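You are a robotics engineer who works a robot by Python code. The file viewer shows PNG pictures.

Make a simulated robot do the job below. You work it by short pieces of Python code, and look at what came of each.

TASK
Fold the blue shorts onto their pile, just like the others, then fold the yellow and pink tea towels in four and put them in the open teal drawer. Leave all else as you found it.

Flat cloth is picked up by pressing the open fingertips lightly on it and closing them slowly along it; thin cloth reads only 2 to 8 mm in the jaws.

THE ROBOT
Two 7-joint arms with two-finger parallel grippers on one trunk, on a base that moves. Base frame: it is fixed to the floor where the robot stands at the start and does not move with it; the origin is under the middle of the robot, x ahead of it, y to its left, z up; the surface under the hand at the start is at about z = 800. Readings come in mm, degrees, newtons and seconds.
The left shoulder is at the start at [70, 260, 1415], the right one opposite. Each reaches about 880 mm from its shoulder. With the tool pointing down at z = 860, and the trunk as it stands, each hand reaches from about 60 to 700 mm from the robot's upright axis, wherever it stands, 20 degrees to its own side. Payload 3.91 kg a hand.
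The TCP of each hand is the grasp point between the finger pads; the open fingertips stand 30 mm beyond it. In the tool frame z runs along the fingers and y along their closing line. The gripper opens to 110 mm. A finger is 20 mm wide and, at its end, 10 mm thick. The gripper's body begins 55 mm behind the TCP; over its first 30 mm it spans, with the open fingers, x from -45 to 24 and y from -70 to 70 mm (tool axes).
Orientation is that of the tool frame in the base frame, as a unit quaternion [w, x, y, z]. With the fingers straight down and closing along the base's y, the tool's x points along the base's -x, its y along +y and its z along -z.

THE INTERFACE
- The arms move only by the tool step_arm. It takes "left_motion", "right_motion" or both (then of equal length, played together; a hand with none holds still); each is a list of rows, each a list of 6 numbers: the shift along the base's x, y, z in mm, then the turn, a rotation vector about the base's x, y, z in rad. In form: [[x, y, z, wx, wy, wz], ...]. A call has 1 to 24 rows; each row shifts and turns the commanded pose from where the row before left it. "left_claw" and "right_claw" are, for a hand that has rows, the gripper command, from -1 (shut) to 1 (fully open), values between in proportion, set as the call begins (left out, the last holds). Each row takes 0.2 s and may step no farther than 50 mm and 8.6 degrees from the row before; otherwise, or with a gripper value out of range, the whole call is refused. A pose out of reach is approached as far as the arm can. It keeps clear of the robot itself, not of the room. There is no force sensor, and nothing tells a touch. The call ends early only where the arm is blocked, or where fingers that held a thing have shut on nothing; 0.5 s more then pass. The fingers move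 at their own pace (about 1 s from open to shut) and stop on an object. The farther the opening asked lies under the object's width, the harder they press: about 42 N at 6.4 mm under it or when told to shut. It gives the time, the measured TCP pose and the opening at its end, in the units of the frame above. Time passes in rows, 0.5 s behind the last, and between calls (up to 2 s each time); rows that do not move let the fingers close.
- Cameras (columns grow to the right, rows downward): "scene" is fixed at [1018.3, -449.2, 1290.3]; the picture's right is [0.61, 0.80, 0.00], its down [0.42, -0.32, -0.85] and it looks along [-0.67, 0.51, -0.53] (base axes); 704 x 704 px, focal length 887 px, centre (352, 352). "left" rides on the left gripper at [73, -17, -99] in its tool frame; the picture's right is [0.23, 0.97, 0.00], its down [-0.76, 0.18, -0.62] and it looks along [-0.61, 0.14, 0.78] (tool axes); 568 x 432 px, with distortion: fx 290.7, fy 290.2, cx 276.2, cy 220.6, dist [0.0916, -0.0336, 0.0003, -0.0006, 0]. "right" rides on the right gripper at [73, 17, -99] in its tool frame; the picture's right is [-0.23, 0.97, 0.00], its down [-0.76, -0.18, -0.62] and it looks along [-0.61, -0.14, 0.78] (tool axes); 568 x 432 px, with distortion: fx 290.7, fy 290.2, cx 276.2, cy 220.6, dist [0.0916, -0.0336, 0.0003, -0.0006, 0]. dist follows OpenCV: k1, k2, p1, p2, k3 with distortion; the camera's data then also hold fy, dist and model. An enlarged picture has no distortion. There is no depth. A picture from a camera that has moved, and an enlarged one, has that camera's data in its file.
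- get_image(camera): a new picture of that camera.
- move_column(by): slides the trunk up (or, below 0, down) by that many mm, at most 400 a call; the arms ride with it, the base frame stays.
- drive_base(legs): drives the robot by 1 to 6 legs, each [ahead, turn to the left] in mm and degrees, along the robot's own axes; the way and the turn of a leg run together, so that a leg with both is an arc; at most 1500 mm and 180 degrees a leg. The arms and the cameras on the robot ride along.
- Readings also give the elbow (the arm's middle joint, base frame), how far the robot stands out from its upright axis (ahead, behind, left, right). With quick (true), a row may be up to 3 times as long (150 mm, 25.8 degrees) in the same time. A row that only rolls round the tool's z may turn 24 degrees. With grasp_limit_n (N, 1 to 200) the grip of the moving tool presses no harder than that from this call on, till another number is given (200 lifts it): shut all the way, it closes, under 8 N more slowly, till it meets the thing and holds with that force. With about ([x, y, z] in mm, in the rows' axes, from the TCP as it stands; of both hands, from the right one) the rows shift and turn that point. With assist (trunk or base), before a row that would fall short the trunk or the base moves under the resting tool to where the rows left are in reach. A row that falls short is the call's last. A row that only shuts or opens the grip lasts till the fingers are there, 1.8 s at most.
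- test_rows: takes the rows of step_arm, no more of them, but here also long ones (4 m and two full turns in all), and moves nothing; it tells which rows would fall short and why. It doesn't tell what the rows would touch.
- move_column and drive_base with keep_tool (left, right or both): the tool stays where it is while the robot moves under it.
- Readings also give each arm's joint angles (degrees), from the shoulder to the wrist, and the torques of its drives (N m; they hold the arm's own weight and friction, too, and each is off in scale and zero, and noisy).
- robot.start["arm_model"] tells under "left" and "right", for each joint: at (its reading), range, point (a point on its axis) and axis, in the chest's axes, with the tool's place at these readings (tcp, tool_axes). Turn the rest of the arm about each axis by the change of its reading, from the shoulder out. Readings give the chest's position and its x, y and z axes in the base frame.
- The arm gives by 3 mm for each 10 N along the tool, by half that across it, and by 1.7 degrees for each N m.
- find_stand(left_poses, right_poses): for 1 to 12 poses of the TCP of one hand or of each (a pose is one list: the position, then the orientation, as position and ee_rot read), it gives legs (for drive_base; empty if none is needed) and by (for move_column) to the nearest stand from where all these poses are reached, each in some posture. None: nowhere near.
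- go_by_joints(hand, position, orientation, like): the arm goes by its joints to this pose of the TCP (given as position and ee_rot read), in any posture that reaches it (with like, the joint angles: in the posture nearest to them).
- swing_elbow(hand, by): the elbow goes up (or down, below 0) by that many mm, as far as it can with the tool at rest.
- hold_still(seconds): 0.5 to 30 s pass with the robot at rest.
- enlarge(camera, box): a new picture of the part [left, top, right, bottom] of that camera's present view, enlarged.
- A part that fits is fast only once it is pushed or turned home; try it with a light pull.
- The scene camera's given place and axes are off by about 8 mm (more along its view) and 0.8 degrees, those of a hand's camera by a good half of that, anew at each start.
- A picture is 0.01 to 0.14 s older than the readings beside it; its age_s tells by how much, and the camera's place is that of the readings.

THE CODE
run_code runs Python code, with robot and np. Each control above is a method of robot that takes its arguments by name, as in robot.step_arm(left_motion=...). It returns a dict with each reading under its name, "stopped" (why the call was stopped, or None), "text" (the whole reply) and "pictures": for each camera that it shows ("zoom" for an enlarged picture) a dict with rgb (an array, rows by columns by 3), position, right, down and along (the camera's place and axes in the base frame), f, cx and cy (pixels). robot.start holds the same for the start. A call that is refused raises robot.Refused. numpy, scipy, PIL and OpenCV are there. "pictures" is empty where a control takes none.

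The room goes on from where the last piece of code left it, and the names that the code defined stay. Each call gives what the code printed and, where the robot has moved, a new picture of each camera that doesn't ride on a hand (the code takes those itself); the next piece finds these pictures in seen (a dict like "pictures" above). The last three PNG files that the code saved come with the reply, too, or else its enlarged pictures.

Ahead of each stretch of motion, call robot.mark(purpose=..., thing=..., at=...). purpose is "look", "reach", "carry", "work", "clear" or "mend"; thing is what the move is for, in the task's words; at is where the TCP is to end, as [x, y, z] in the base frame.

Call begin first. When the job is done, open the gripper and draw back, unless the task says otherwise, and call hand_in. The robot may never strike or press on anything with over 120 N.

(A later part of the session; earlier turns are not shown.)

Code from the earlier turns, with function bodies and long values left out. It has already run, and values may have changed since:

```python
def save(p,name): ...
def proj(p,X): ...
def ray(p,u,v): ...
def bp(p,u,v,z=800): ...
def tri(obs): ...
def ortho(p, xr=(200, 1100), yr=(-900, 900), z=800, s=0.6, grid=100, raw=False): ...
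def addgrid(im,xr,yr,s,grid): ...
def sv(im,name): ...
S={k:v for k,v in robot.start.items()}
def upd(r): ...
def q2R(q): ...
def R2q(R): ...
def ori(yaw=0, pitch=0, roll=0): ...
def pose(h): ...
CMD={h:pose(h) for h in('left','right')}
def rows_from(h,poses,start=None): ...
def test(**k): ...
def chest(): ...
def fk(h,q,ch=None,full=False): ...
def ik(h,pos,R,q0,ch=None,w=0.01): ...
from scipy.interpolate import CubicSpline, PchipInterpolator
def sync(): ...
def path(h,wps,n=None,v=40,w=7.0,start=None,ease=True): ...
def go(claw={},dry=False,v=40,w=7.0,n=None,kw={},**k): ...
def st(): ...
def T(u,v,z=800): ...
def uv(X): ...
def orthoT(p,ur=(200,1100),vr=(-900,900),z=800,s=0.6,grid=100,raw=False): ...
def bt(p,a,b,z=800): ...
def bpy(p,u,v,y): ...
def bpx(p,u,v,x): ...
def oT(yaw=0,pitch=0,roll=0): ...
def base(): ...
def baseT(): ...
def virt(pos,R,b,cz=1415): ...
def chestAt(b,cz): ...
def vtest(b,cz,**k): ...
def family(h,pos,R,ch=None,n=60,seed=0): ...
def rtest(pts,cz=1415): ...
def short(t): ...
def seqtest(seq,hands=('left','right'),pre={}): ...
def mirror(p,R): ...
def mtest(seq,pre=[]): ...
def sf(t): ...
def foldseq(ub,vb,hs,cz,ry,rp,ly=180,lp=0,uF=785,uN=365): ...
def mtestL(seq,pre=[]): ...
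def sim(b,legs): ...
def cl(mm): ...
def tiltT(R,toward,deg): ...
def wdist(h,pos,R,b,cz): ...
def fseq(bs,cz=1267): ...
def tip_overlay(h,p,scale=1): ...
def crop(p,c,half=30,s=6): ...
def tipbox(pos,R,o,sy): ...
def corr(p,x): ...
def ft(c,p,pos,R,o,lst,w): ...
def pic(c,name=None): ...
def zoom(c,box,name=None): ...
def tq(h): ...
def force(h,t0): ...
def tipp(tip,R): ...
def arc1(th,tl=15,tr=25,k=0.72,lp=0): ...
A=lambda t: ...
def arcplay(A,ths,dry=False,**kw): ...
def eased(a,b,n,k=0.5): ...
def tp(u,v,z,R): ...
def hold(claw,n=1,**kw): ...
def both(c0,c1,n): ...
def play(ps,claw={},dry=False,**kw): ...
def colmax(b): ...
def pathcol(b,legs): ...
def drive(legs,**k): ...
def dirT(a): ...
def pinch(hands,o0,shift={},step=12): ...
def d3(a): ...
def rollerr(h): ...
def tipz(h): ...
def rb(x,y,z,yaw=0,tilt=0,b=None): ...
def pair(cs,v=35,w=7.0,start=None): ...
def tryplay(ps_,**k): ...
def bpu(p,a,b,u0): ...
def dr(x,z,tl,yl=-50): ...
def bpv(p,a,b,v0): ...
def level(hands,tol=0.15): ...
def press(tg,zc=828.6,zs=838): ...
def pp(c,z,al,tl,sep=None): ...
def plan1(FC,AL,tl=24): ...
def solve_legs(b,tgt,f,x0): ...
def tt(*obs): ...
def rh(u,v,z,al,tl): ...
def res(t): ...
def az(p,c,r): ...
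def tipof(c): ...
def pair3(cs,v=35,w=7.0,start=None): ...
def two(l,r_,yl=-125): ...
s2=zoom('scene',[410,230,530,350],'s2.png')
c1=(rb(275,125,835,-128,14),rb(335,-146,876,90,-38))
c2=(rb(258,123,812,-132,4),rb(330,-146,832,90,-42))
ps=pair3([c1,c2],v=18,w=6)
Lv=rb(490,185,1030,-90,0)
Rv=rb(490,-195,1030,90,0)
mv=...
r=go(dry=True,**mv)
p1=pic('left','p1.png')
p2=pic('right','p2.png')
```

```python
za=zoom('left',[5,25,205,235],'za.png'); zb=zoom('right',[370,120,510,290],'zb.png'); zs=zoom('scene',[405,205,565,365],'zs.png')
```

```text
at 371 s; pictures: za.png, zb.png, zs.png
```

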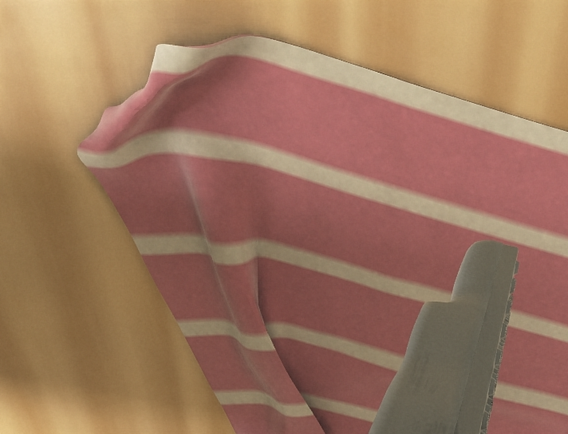

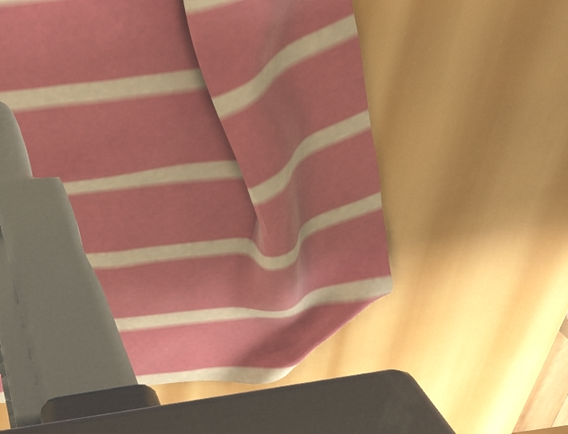

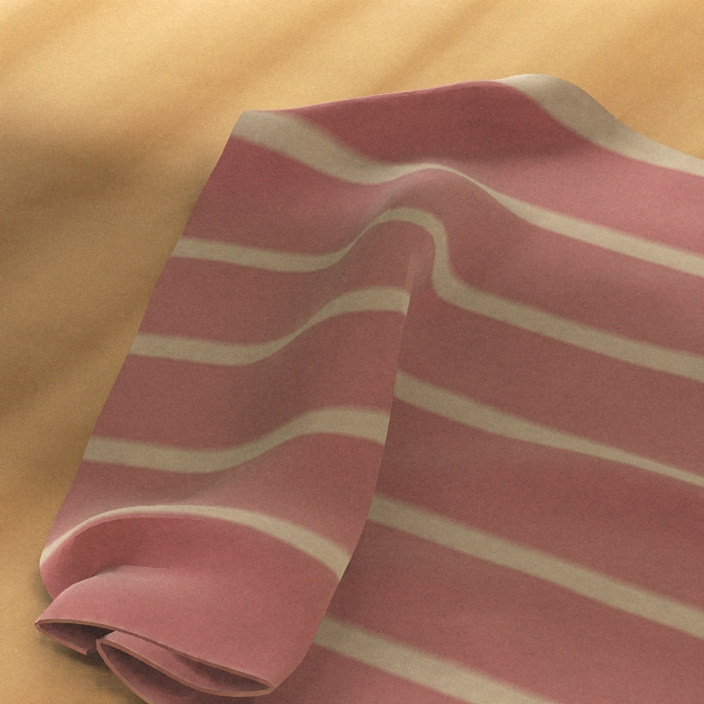

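```python
def dens(P,n=400):
    P=np.array(P,float); t=np.r_[0,np.cumsum(np.linalg.norm(np.diff(P,axis=0),axis=1))]
    return PchipInterpolator(t,P)(np.linspace(0,t[-1],n))
def curve(pa,ca,pb,cb,n=14):
    out=[]; B=dens(cb,300); rb_=np.array([ray(pb,*q) for q in B]); base_=pb['position']-pa['position']
    for q in dens(ca,n):
        d=ray(pa,*q); nn=np.cross(d,base_); nn/=np.linalg.norm(nn); e=np.abs(rb_@nn); i=e.argmin()
        X,er=tri([(pa,*q),(pb,*B[i])]); out.append(uv(X))
    return np.array(out)
c2=curve(za,[(84,159),(110,160),(140,148),(180,141),(240,148),(300,170),(400,197),(480,219)],zs,[(238,123),(290,135),(330,160),(375,173),(430,171),(480,185),(530,215),(620,243),(704,265)],18)
print(c2.round(1))
L2_=np.linalg.norm(np.diff(c2,axis=0),axis=1).sum(); print(L2_)
c3=curve(zs,[(177,247),(250,258),(310,263),(350,250),(400,215),(432,220),(443,260),(455,295),(560,325),(640,349)],za,[(137,246),(190,243),(215,251),(240,254),(262,248),(300,260),(420,292)],24)
print(c3.round(1)); L3_=np.linalg.norm(np.diff(c3,axis=0),axis=1).sum(); print(L3_)
zf=zoom('left',[350,125,470,230],'zf.png'); zg=zoom('right',[80,85,200,225],'zg.png')
```

```text
[[375.8 152.2 814.6]
 [388.1 154.3 814.2]
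 [397.3 159.  808.6]
 [407.4 163.6 803.6]
 [420.5 168.6 803.8]
 [433.9 171.5 805.5]
 [445.6 171.9 803.8]
 [456.2 170.7 800.3]
 [467.6 168.4 799.6]
 [479.7 166.  800.3]
 [492.3 164.9 800.5]
 [505.1 164.1 800.7]
 [515.6 163.  800.7]
 [522.3 160.8 800.4]
 [529.3 158.5 800.7]
 [536.5 156.3 801.3]
 [543.9 154.2 802.4]
 [551.4 152.2 803.9]]
184.9482022317573
[[383.7  96.7 800.7]
 [390.   98.7 800.2]
 [396.3 100.6 799.9]
 [402.6 102.3 799.9]
 [409.  103.9 800.1]
 [415.2 105.6 800.5]
 [421.8 106.  802.1]
 [427.8 106.9 805.7]
 [432.9 108.7 809.6]
 [436.6 111.7 814.7]
 [441.1 113.9 818.2]
 [448.  114.8 819. ]
 [452.  114.4 817. ]
 [454.8 113.6 810. ]
 [457.5 113.1 803.4]
 [461.3 111.6 799.7]
 [466.8 110.3 799. ]
 [473.8 109.1 799.7]
 [481.7 108.3 800.6]
 [489.1 107.8 801.3]
 [495.9 107.2 801.5]
 [502.3 106.7 801.6]
 [509.  106.  801.6]
 [515.4 105.5 801.6]]
152.74536602498705
at 371 s; pictures: zf.png, zg.png
```

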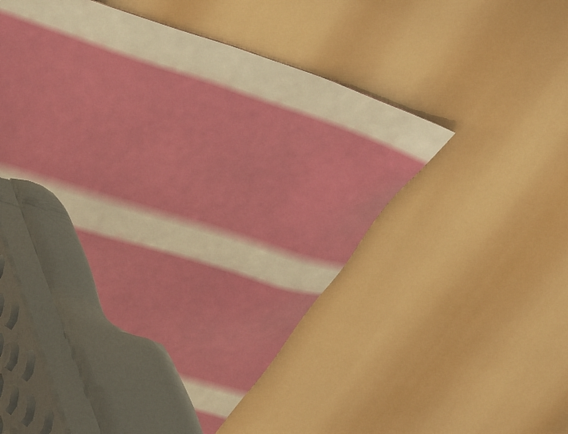

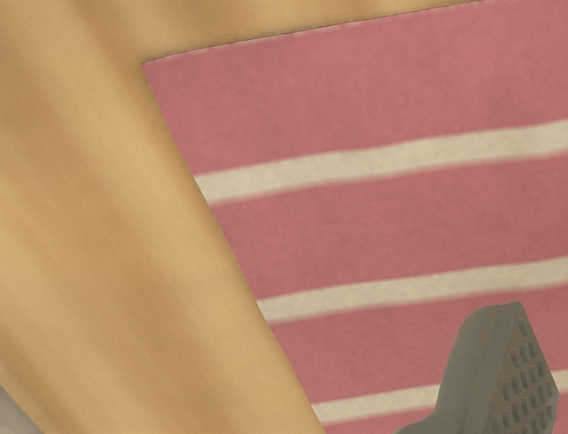

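```python
far=[bt(zf,455,133,803),bt(zf,372,232,801.6),bt(zf,332,280,801.6),bt(zf,226,424,801.6),bt(zg,143,64,801.6),bt(zg,202,189,801.6),bt(zg,263,312,801.6),bt(zg,317,414,801.6)]
print(np.array(far))
def edgepts(p,us,v0,v1,side):
    im=orthoT(p,(560,820),(v0,v1),801.6,4,raw=True).astype(float); out=[]
    for u in us:
        row=im[int((820-u)*4)-4:int((820-u)*4)+5].mean(0); 
        g=np.abs(np.gradient(row[:,1]-row[:,2]))
        out.append((u,v1-g.argmax()/4))
    return np.array(out)
eL=edgepts(p1,range(570,815,20),190,240,0); eR=edgepts(p2,range(570,815,20),-165,-105,0); print(eL.T,eR.T,sep='\n')
print([ (k,globals()[k]) for k in ('C0','AT','SEP') ])
```

```text
[[ 880.8  193.5  803. ]
 [ 875.7  154.1  801.6]
 [ 872.6  133.5  801.6]
 [ 867.1   65.1  801.6]
 [ 840.1 -153.2  801.6]
 [ 847.  -102.9  801.6]
 [ 854.   -43.4  801.6]
 [ 859.2   16.   801.6]]
[[570.   590.   610.   630.   650.   670.   690.   710.   730.   750.
  770.   790.   810.  ]
 [223.25 222.5  221.25 207.5  217.5  215.25 215.   213.5  211.5  196.
  195.   205.5  203.  ]]
[[ 570.    590.    610.    630.    650.    670.    690.    710.    730.
   750.    770.    790.    810.  ]
 [-127.75 -131.   -133.   -135.75 -137.75 -140.5  -142.   -144.5  -146.
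  -148.5  -149.75 -152.   -153.25]]
[('C0', array([ 607.05179358, -176.47698646])), ('AT', 7.8), ('SEP', 210.03330174704632)]
at 371 s; pictures: none, as the robot has not moved
```

```python
GL=np.array([625.6,200.1]); GR=np.array([592.8,-111.6]); C0=(GL+GR)/2; SEP=float(np.linalg.norm(GL-GR)); AT=float(np.degrees(np.arctan2(*(GL-GR)[::-1]))-90); print(C0,SEP,AT)
b=baseT(); FC=b[:2]+394*dirT(b[2])+54*dirT(b[2]+90); AL=-33; d=dirT(AL); print(FC)
lift=[pp(C0,900,AT,0),pp(C0+[10,-5],1055,AT+(AL-AT)*0.25,8),pp(FC+d*250,1075,AL,28)]
lay1=[pp(FC+d*240,1032,AL,28),pp(FC+d*180,970,AL,28),pp(FC+d*90,880,AL,26),pp(FC+d*30,828,AL,24),pp(FC+d*10,813,AL,24)]
t=seqtest([(b,S['chest position'][2],*c) for c in [pp(C0,870,AT,0),pp(C0,798,AT,0)]+lift+lay1]); print(t)
if 'short' not in t:
    robot.mark(purpose='reach',thing='pink tea towel',at=list(map(float,pp(C0,799,AT,0)[0][0])))
    a=pp(C0,880,AT,0); go(left=[a[0]],right=[a[1]],v=36)
    p1=pic('left','p1.png'); p2=pic('right','p2.png')
    sv(np.hstack([orthoT(p1,(520,720),(120,260),801.6,3,20),orthoT(p2,(520,720),(-180,-40),801.6,3,20)]),'oa.png')
```

```text
[609.2   44.25] 313.42101078262124 -6.00709223884553
[540.97734119 116.63629003]
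every row is in reach
at 372 s; pictures: scene, p1.png, p2.png, oa.png
```

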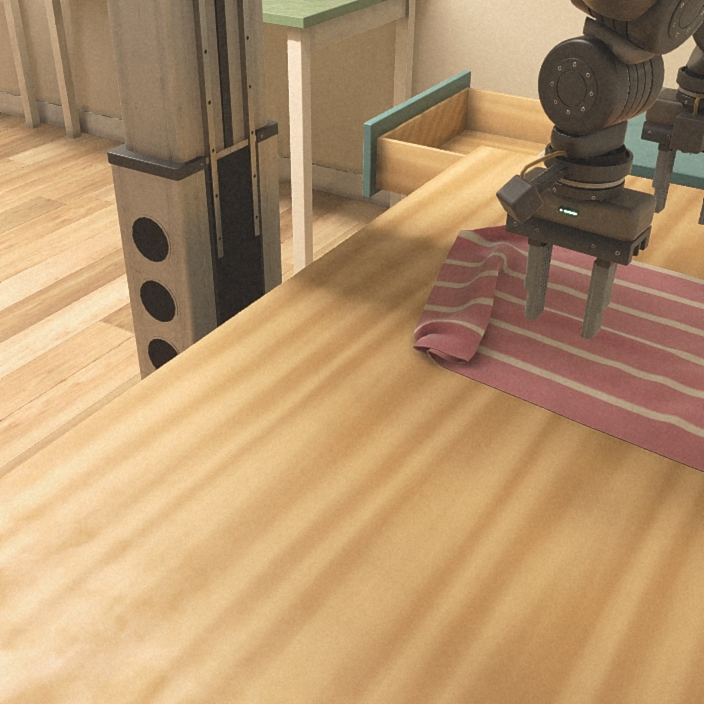

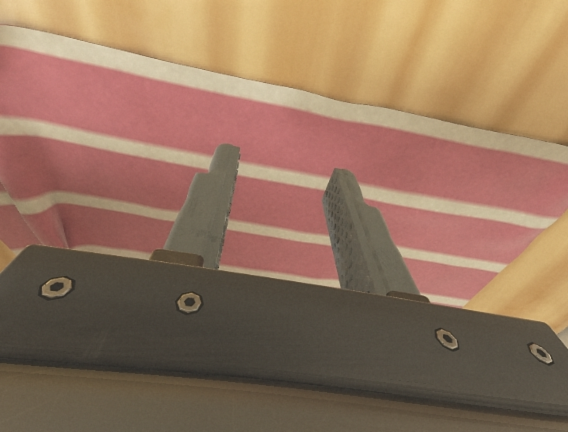

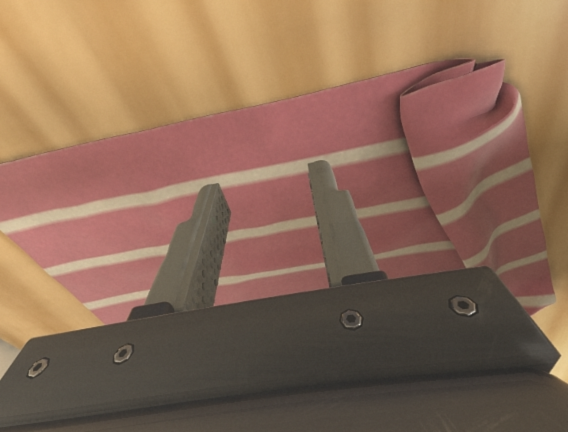

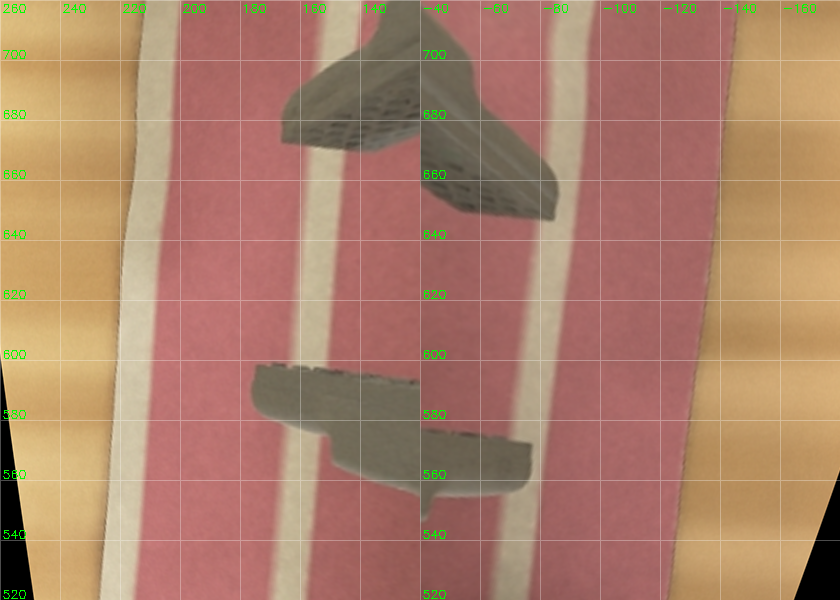

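```python
GL=np.array([625.6,200.6]); GR=np.array([592.7,-113]); C0=(GL+GR)/2; SEP=float(np.linalg.norm(GL-GR))
press({'left':(GL,oT(AT-90)),'right':(GR,oT(AT+90))})
if max(tipz('left'),tipz('right'))<802.3:
    robot.mark(purpose='work',thing='pink tea towel',at=list(map(float,CMD['left'][0])))
    pinch(['left','right'],44,step=9)
st()
p1=pic('left','p1.png'); p2=pic('right','p2.png')
```

```text
left tip z 801.7 roll 0.02 F [ 1.1 -0.4  6.6]
right tip z 801.6 roll 0.0 F [-0.1 -2.   5.7]
{'left': 2.2, 'right': 2.2}
left [504.2 419.9 831.8] open 2.2 q [  66.   11. -120.   71.  -51.  -12.   58.] elbow [381.0, 549.0, 1249.0] err [ 0.2 -1.   3.2]
right [591.3 117.7 831.4] open 2.2 q [  67.   17. -122.   81.  -48.  -16.   70.] elbow [614.0, -57.0, 1252.0] err [-1.4 -1.   2.8]
t 379.0 base [111.7, 115.1, 21.8] chest [111.1, 115.5, 1413.3]
at 379 s; pictures: scene, p1.png, p2.png
```

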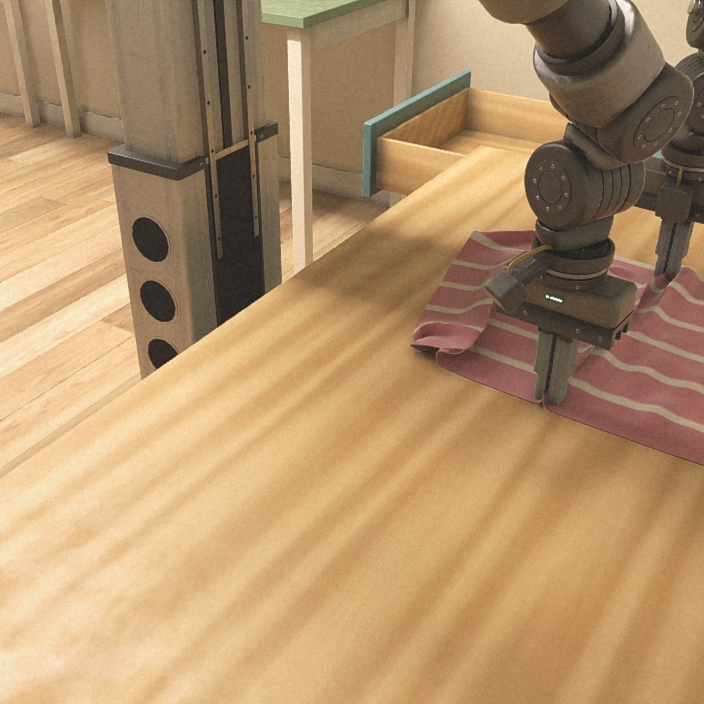

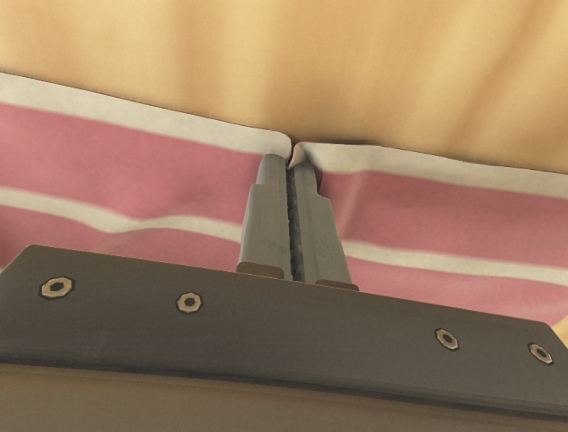

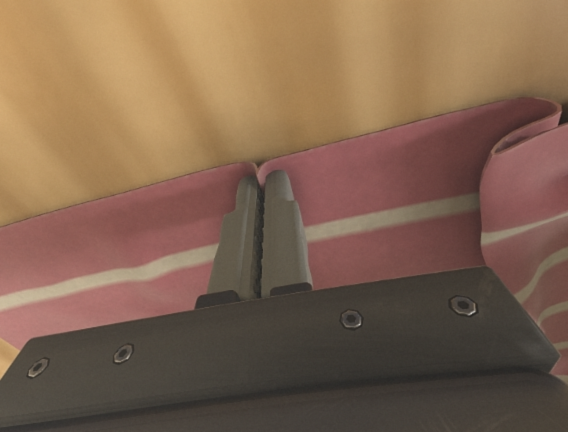

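```python
sync()
lift=[pp(C0,900,AT,0),pp(C0+[12,-8],1075,AT+(AL-AT)*0.25,8)]
robot.mark(purpose='work',thing='pink tea towel',at=list(map(float,lift[1][0][0])))
print(tryplay(pair(lift,v=24))); st()
p1=pic('left','p1.png'); p2=pic('right','p2.png'); s1=zoom('scene',[444,130,704,450],'s1.png')
```

```text
TEST 12 every row is in reach
True
left [ 532.8  422.2 1102.2] open 2.2 q [  96.   19. -109.  107.  -70.   -7.   74.] elbow [386.0, 609.0, 1440.0] err [ 0.1  0.9 -2.5]
right [ 584.   110.5 1103.3] open 2.2 q [ 100.   23. -115.  125.  -70.  -12.  111.] elbow [649.0, -86.0, 1461.0] err [ 0.4  0.4 -1.4]
t 382.4 base [111.7, 115.1, 21.8] chest [111.8, 116.3, 1412.4]
at 384 s; pictures: scene, p1.png, p2.png, s1.png
```

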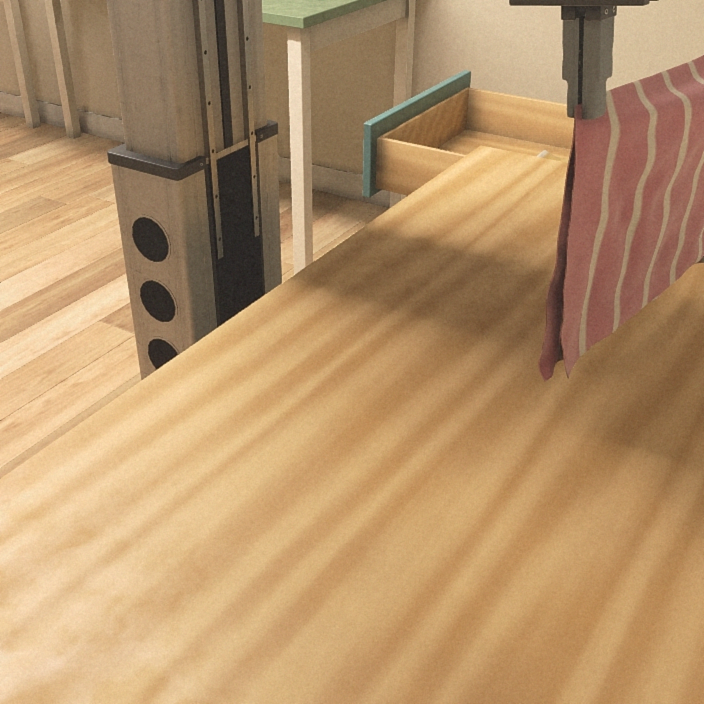

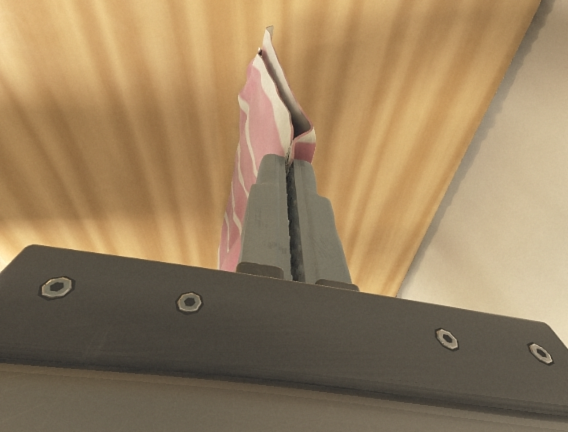

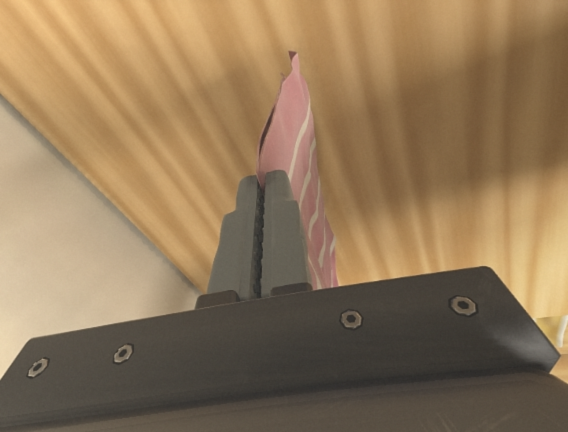

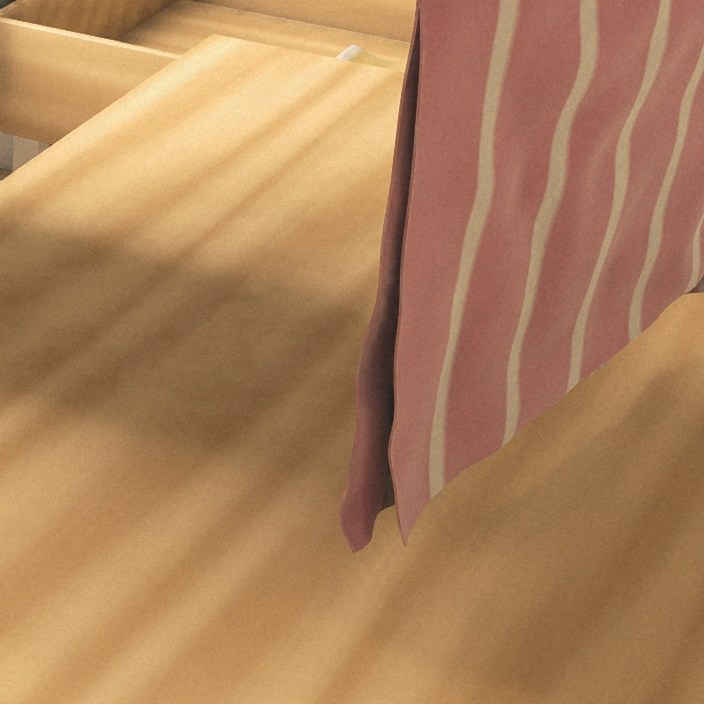

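```python
z1=zoom('left',[215,10,330,125],'z1.png'); z2=zoom('right',[240,35,340,135],'z2.png'); sc=pic('scene')
print(uv(z1['position']).round())
```

```text
[ 635.  266. 1193.]
at 384 s; pictures: z1.png, z2.png
```

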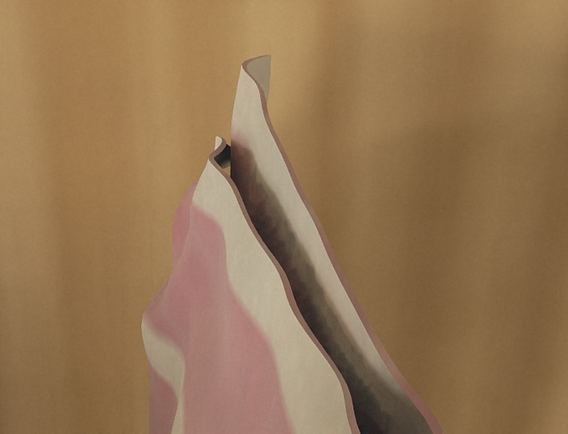

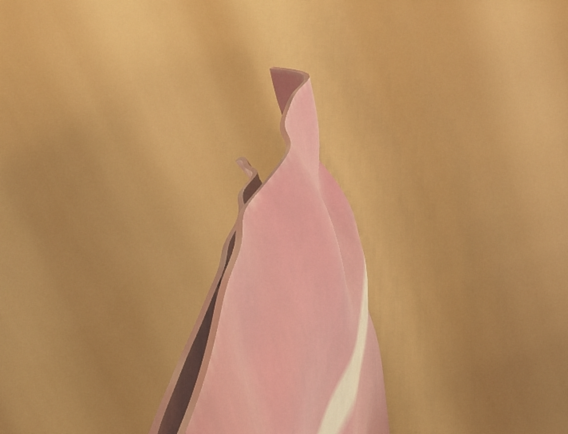

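```python
tl_,tr_=uv(tipof(pose('left'))),uv(tipof(pose('right'))); print(tl_.round(1),tr_.round(1))
e=(tl_-tr_)[:2]; e/=np.linalg.norm(e); m=(tl_+tr_)[:2]/2
def lat(X): return np.round([(X[:2]-m)@e,(X[:2]-m)@[e[1],-e[0]],X[2]],1)
print(lat(tt((z2,272,68),(s1,355,552))),lat(tt((z2,240,158),(s1,405,545))))
for q in [(270,57),(243,65),(218,138),(212,158)]: print(q,lat(bt(z1,*q,838)))
print(lat(tl_),lat(tr_))
s2=zoom('scene',[520,290,640,410],'s2.png'); s3=zoom('scene',[560,40,704,184],'s3.png')
```

```text
[ 656.3  190.3 1072.5] [ 586.9 -117.6 1073.6]
[ 593.  -136.9  833.7] [[np.float64(-0.0), np.float64(0.1)], [np.float64(-0.1), np.float64(0.3)]]
[ 609.1 -121.8  834.2] [[np.float64(-0.5), np.float64(0.8)], [np.float64(-0.6), np.float64(0.4)]]
[-175.3   10.2  833.7] [-157.1   22.6  834.2]
(270, 57) [189.3  14.5 838. ]
(243, 65) [186.    7.9 838. ]
(218, 138) [168.1   4.6 838. ]
(212, 158) [163.1   3.9 838. ]
[ 157.8   -0.  1072.5] [-157.8    0.  1073.6]
at 384 s; pictures: s2.png, s3.png
```

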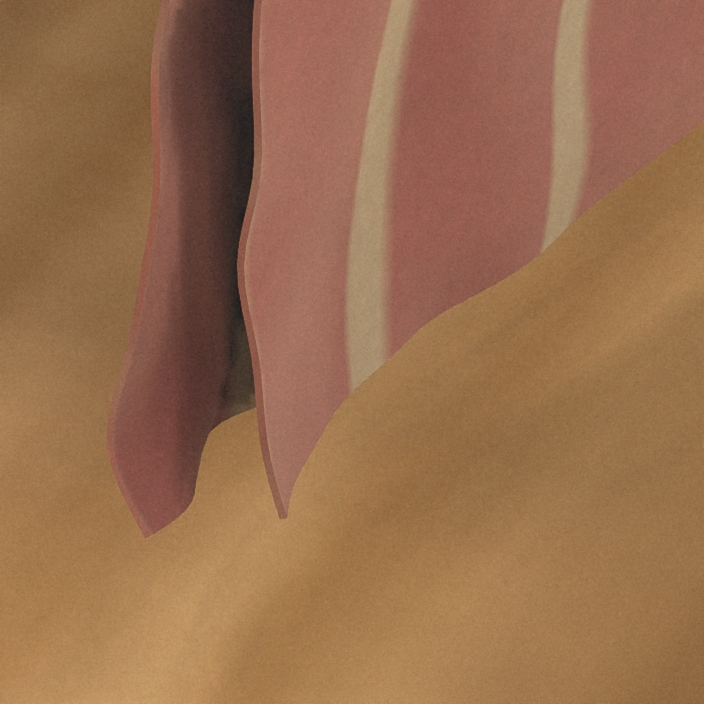

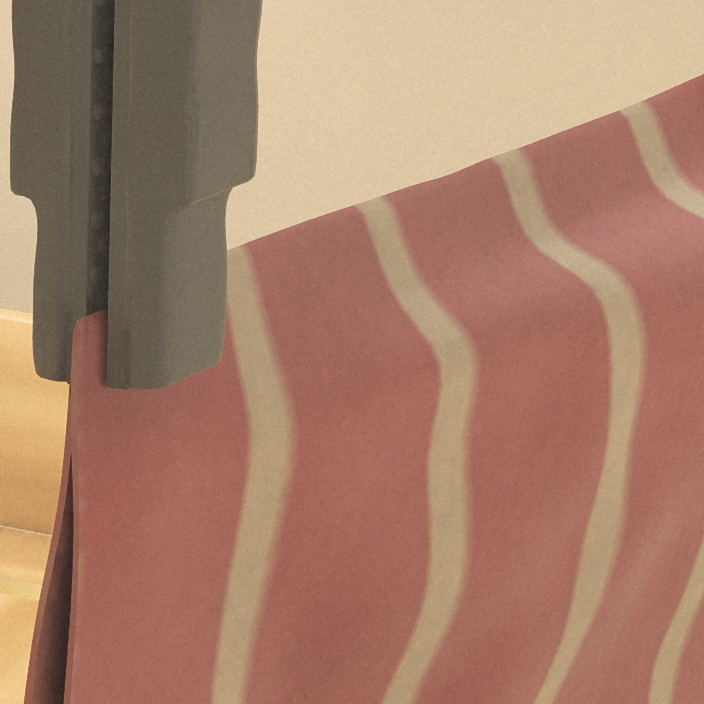

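```python
lay1=[pp(FC+d*250,1072,AL,28),pp(FC+d*240,1032,AL,28),pp(FC+d*180,970,AL,28),pp(FC+d*90,880,AL,26),pp(FC+d*30,828,AL,24),pp(FC+d*10,813,AL,24)]
robot.mark(purpose='work',thing='pink tea towel',at=list(map(float,lay1[-1][0][0])))
print(tryplay(pair(lay1,v=24))); st()
p1=pic('left','p1.png'); p2=pic('right','p2.png')
```

```text
TEST 25 every row is in reach
True
left [485.  468.  838.4] open 2.2 q [  64.   30. -124.   91.  -16.  -31.   13.] elbow [296.0, 650.0, 1246.0] err [-0.4  1.6 -2. ]
right [426.  157.5 839.2] open 2.2 q [  60.  -14. -138.   94.  -78.  -44.  158.] elbow [512.0, 114.0, 1210.0] err [ 0.5  0.6 -1.2]
t 391.4 base [111.7, 115.1, 21.8] chest [112.3, 116.3, 1412.6]
at 391 s; pictures: scene, p1.png, p2.png
```

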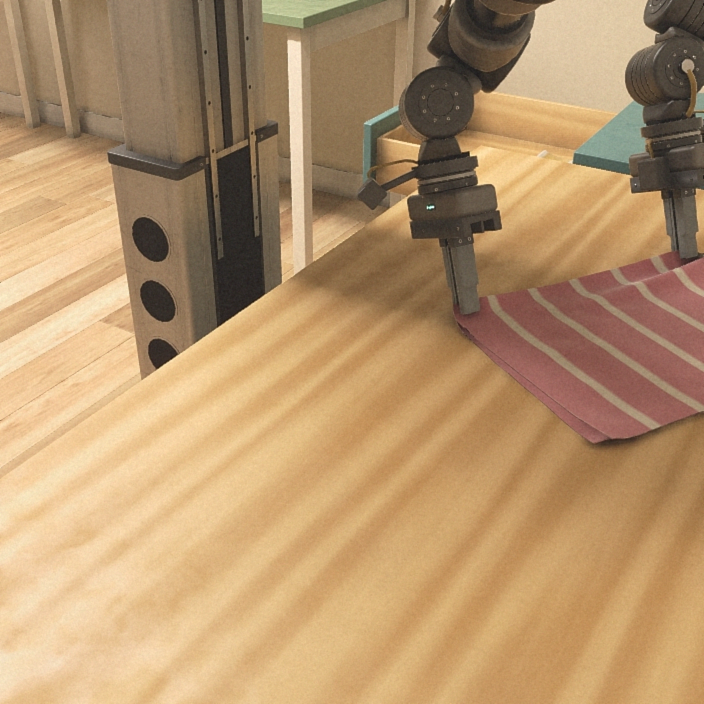

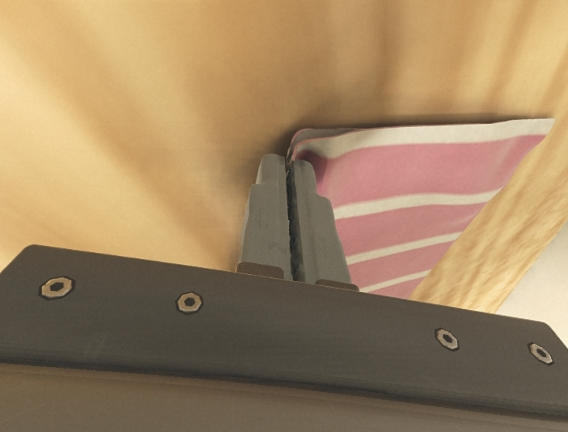

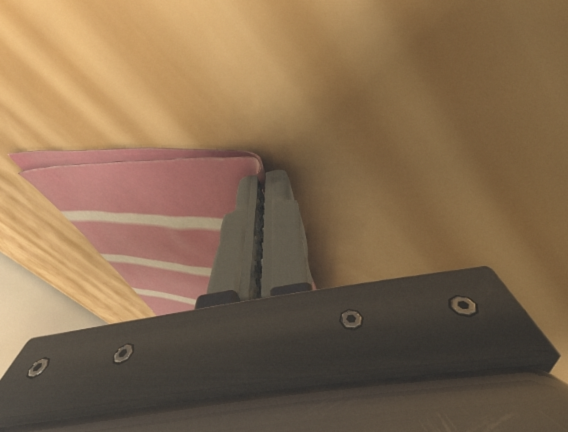

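```python
u1=pp(FC+d*8,850,AL,14); 
Lv=tp(570,150,1040,oT(-55)); Rv=tp(690,-85,1040,oT(115))
mv=dict(left=[u1[0],tp(610,215,950,tiltT(oT(-100),AL,5)),Lv],right=[u1[1],tp(540,-50,950,tiltT(oT(80),AL,5)),Rv])
r=go(dry=True,**mv)
if 'short' not in r['text']:
    robot.mark(purpose='clear',thing='pink tea towel',at=list(map(float,Lv[0])))
    hold({'left':cl(20),'right':cl(20)},n=2)
    go(v=30,claw={'left':cl(44),'right':cl(44)},**mv); st()
p1=pic('left','p1.png'); p2=pic('right','p2.png'); sc=pic('scene')
sv(np.hstack([orthoT(p,(400,900),(-220,300),802.5,1.15,50) for p in (p1,p2)]),'oa.png')
```

```text
TEST 12 every row is in reach
left [ 472.5  353.7 1067.9] open 44.4 q [  91.   12. -110.  113.  -71.   -7.  136.] elbow [414.0, 567.0, 1412.0] err [ 0.5  0.6 -2.1]
right [ 672.9  180.9 1068.9] open 44.4 q [  99.   14. -124.   90.  -58.    8.   51.] elbow [642.0, -23.0, 1452.0] err [ 1.5  0.6 -1.1]
t 396.0 base [111.7, 115.1, 21.8] chest [112.4, 116.1, 1413.4]
at 396 s; pictures: scene, p1.png, p2.png, oa.png
```

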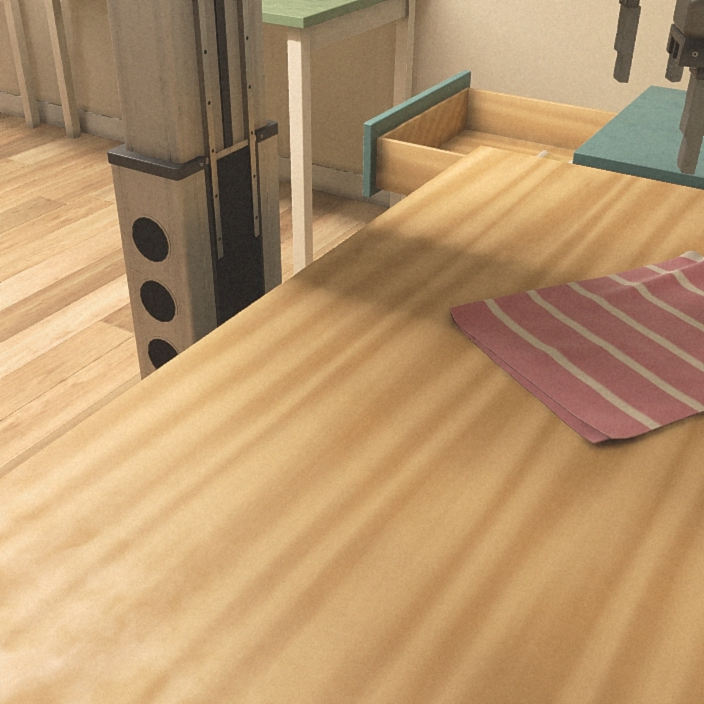

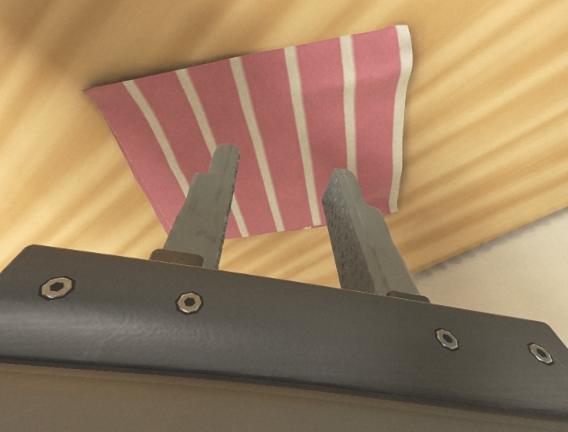

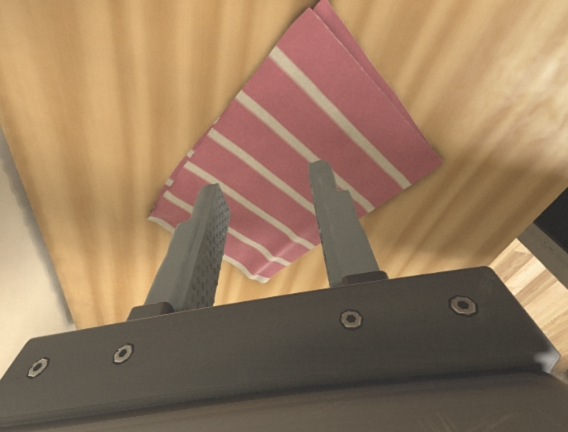

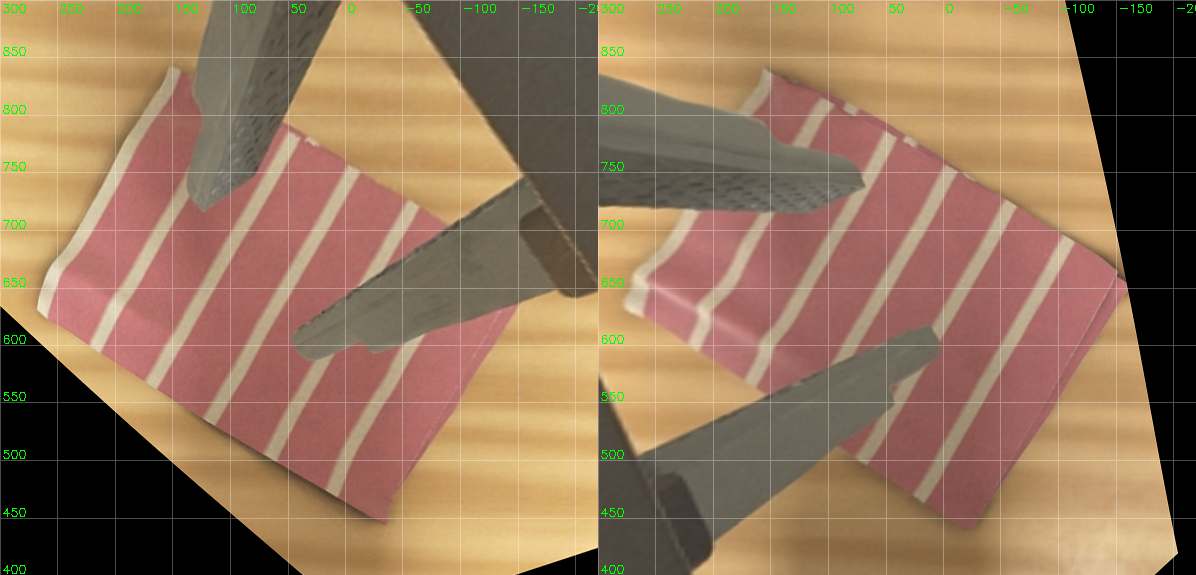

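```python
z1=zoom('left',[70,10,430,250],'z1.png'); z2=zoom('right',[135,0,455,290],'z2.png'); s1=zoom('scene',[440,235,704,460],'s1.png')
```

```text
at 396 s; pictures: z1.png, z2.png, s1.png
```

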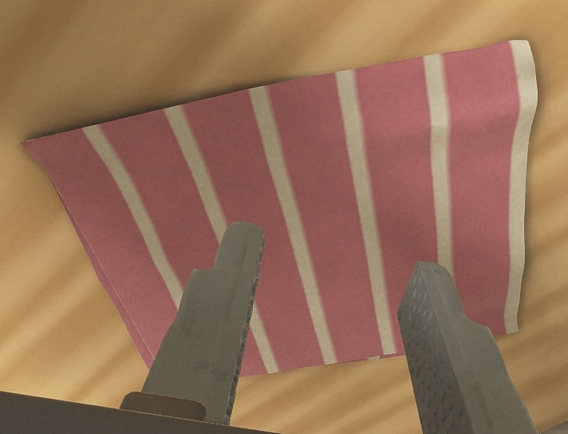

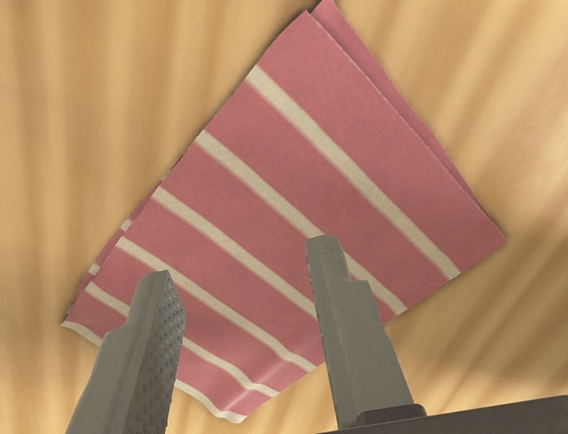

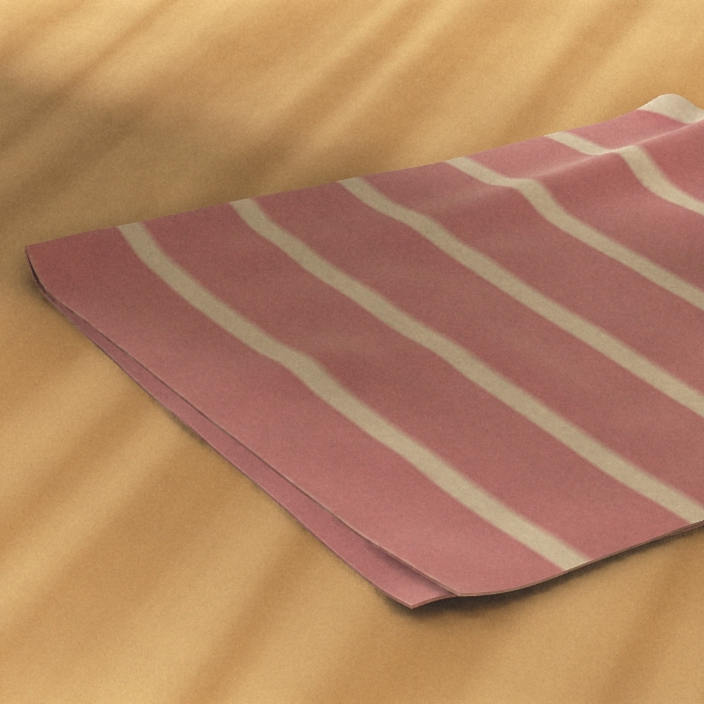

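```python
nr=tt((z1,22,141),(z2,505,240),(s1,27,247)); nl=tt((z1,527,41),(z2,240,424),(s1,672,95))
fl=tt((z1,517,332),(z2,62,324)); frt=tt((z2,307,12),(s1,460,596)); frb=bt(s1,412,607,803); print(frb,bt(z2,330,-8,803))
print('stripe4 fold',end=' '); tt((z1,259,87),(s1,350,180))
print('stripe4 far',end=' '); tt((z1,331,363),(z2,156,192))
print('stripe3 far',end=' '); tt((z1,390,353),(z2,119,241))
print('left edge',[list(bt(z1,*q,803)[:2]) for q in [(526,180),(524,250)]],'right edge top',[list(bt(z2,*q,803)[:2]) for q in [(400,118),(450,180)]],'bottom',[list(bt(z2,*q,802)[:2]) for q in [(400,95),(450,162)]])
b=baseT()
for a1 in (50,62,75):
  for l1 in (-260,-330):
    legs=solve_legs(b,(-270,795),lambda x:[[l1,a1-b[2]],[330,x[0]],[x[1],0],[0,-a1-x[0]]],[42,560]); 
    bb=b; dm=1e9
    for a,t_ in legs:
        for f in np.linspace(0,1,20):
            q=sim(bb,[[a*f,t_*f]]); dm=min(dm,np.hypot(q[0]-275,q[1]-470))
        bb=sim(bb,[[a,t_]])
    print(a1,l1,np.round(legs).tolist(),pathcol(b,legs),round(dm))
```

```text
[446.8 -26.6 813. ] [[np.float64(0.6), np.float64(0.6)], [np.float64(0.1), np.float64(0.4)], [np.float64(-0.7), np.float64(0.5)]]
[633.6 268.6 809. ] [[np.float64(5.7), np.float64(3.2)], [np.float64(-1.7), np.float64(-1.6)], [np.float64(-12.8), np.float64(-2.3)]]
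[838.2 151.6 807.6] [[np.float64(-1.1), np.float64(-0.7)], [np.float64(-1.2), np.float64(0.8)]]
[ 663.5 -150.7  805. ] [[np.float64(-1.3), np.float64(-0.1)], [np.float64(-2.4), np.float64(-0.7)]]
[ 652.  -162.2  803. ] [ 650.6 -164.   803. ]
stripe4 fold [535.1 120.  802.4] [[np.float64(0.6), np.float64(0.4)], [np.float64(-0.7), np.float64(0.2)]]
stripe4 far [753.   -6.6 804.3] [[np.float64(-0.3), np.float64(-0.1)], [np.float64(-0.5), np.float64(0.3)]]
stripe3 far [782.4  45.6 804.3] [[np.float64(-0.1), np.float64(-0.1)], [np.float64(-0.2), np.float64(0.2)]]
left edge [[np.float64(714.3), np.float64(225.8)], [np.float64(768.0), np.float64(197.1)]] right edge top [[np.float64(575.1), np.float64(-101.2)], [np.float64(515.1), np.float64(-64.4)]] bottom [[np.float64(581.1), np.float64(-115.9)], [np.float64(521.5), np.float64(-77.8)]]
50 -260 [[-260.0, 50.0], [330.0, 64.0], [575.0, 0.0], [0.0, -114.0]] (array([-270.,  795.,    0.]), 139) 367
50 -330 [[-330.0, 50.0], [330.0, 59.0], [585.0, 0.0], [0.0, -109.0]] (array([-270.,  795.,    0.]), 87) 414
62 -260 [[-260.0, 62.0], [330.0, 50.0], [581.0, 0.0], [0.0, -112.0]] (array([-270.,  795.,    0.]), 123) 381
62 -330 [[-330.0, 62.0], [330.0, 45.0], [598.0, 0.0], [0.0, -107.0]] (array([-270.,  795.,    0.]), 87) 424
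75 -260 [[-260.0, 75.0], [330.0, 36.0], [591.0, 0.0], [0.0, -111.0]] (array([-270.,  795.,    0.]), 108) 395
75 -330 [[-330.0, 75.0], [330.0, 31.0], [614.0, 0.0], [0.0, -106.0]] (array([-270.,  795.,    0.]), 87) 425
at 396 s; pictures: none, as the robot has not moved
```

```python
A2=-31.4; P0=np.array([540.2,121.3]); GL=P0+18*dirT(A2); GR=P0+224*dirT(A2); C2=(GL+GR)/2; SEP=float(np.linalg.norm(GL-GR)); print(GL,GR,SEP)
b=baseT(); Cc=b[:2]+455*dirT(b[2]); AA=A2+90
lift2=[pp(C2,900,AA,0),pp(C2+(Cc-C2)*0.3,1000,AA-10,2),pp(Cc,1008,b[2],10)]
cz=S['chest position'][2]
t=seqtest([(b,cz,*pp(C2,1010,AA,0))]+[(b,cz-128,*c) for c in [pp(C2,798,AA,0)]+lift2]); print(t)
bd=np.array([-226,799,0.]); VD=795
sw=[(270,1000,5),(266,850,12),(258,826,12),(200,806,10),(140,760,4),(95,712,-6),(70,684,-13)]
print(seqtest([(b,cz,*pp(C2,1010,AA,0)),(b,cz-128,*lift2[-1])]+[(bd,cz-128,*pp((u,VD),z,0,tl)) for u,z,tl in sw]))
if 'short' not in t:
    a=pp(C2,1010,AA,0)
    robot.mark(purpose='reach',thing='pink tea towel',at=list(map(float,pp(C2,800,AA,0)[0][0])))
    go(left=[a[0]],right=[a[1]],v=36)
    upd(robot.move_column(by=-128)); sync(); st()
    p1=pic('left','p1.png'); p2=pic('right','p2.png')
    sv(np.hstack([orthoT(p1,(480,640),(40,200),803,3,20),orthoT(p2,(660,820),(-80,80),803,3,20)]),'oa.png')
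```

```text
[555.56391435 111.92182663] [731.39537859   4.59384247] 205.99999999999997
every row is in reach
every row is in reach
left [472.7 312.9 910.9] open 44.4 q [  87.    6. -110.  109.  -72.   -9.  161.] elbow [431.0, 529.0, 1253.0] err [0. 0. 0.]
right [677.  279.8 911.8] open 44.4 q [  94.   -3. -127.   68.  -56.   17.   15.] elbow [608.0, 78.0, 1290.0] err [0. 0. 0.]
t 399.8 base [111.7, 115.1, 21.8] chest [111.7, 116.0, 1283.6]
at 400 s; pictures: scene, p1.png, p2.png, oa.png
```

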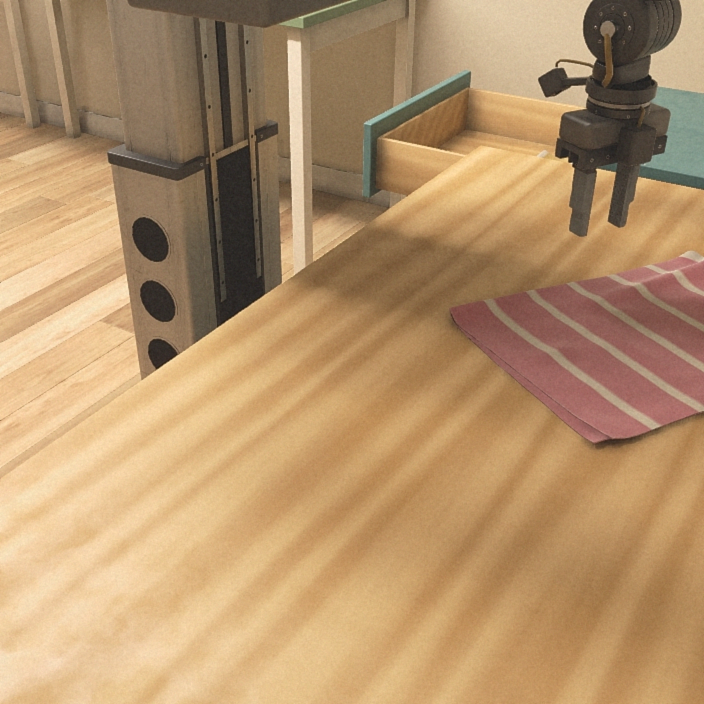

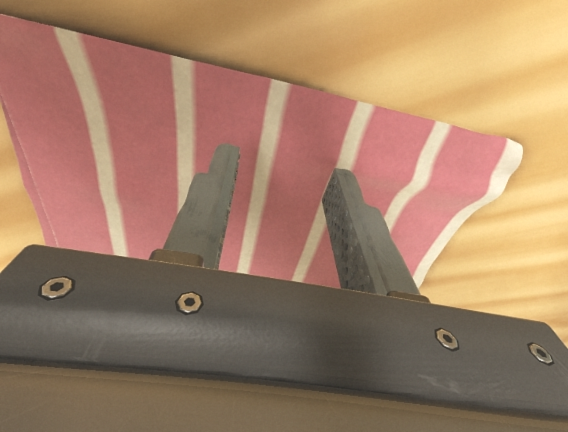

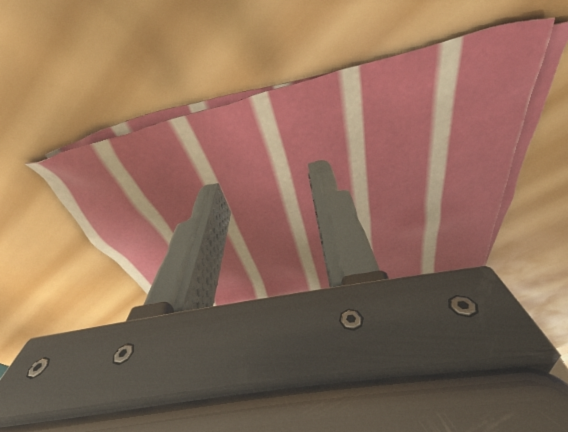

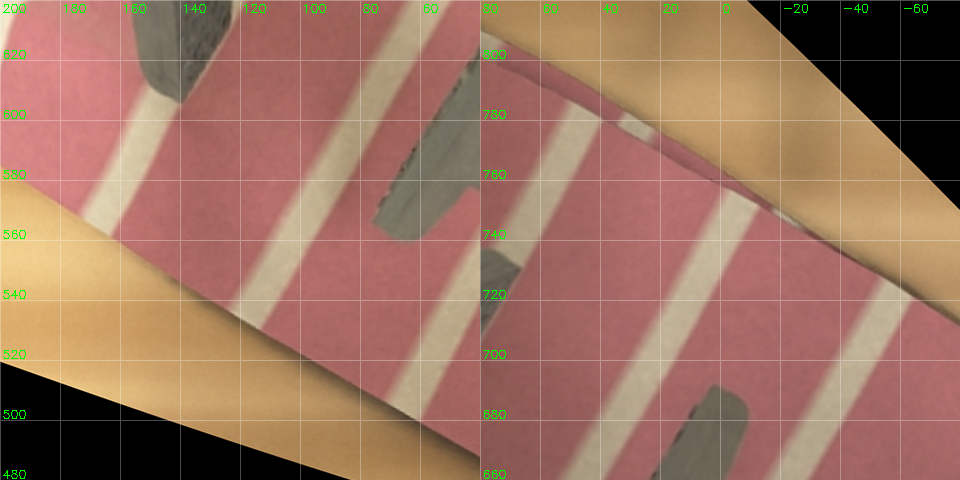

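```python
GL=np.array([553.7,108.6]); GR=np.array([729.4,1.2]); C2=(GL+GR)/2; SEP=float(np.linalg.norm(GL-GR))
press({'left':(GL,oT(A2)),'right':(GR,oT(A2+180))},zc=829.8,zs=841)
if max(tipz('left'),tipz('right'))<804.2:
    robot.mark(purpose='work',thing='pink tea towel',at=list(map(float,CMD['left'][0])))
    pinch(['left','right'],44,step=9)
st()
p1=pic('left','p1.png'); p2=pic('right','p2.png')
```

```text
left tip z 802.0 roll -0.11 F [-0.   1.   7.5]
right tip z 802.0 roll -0.03 F [-0.9 -2.4  7.4]
{'left': 5.9, 'right': 2.2}
left [472.7 308.  832. ] open 5.9 q [  78.    4. -114.   99.  -67.  -16.  153.] elbow [424.0, 518.0, 1191.0] err [ 0.3 -0.1  2.2]
right [675.1 274.5 832. ] open 2.2 q [  83.   -4. -128.   57.  -54.   13.   10.] elbow [597.0, 87.0, 1222.0] err [-0.8 -0.   2.2]
t 410.1 base [111.8, 115.1, 21.8] chest [110.8, 115.7, 1285.2]
at 410 s; pictures: scene, p1.png, p2.png
```

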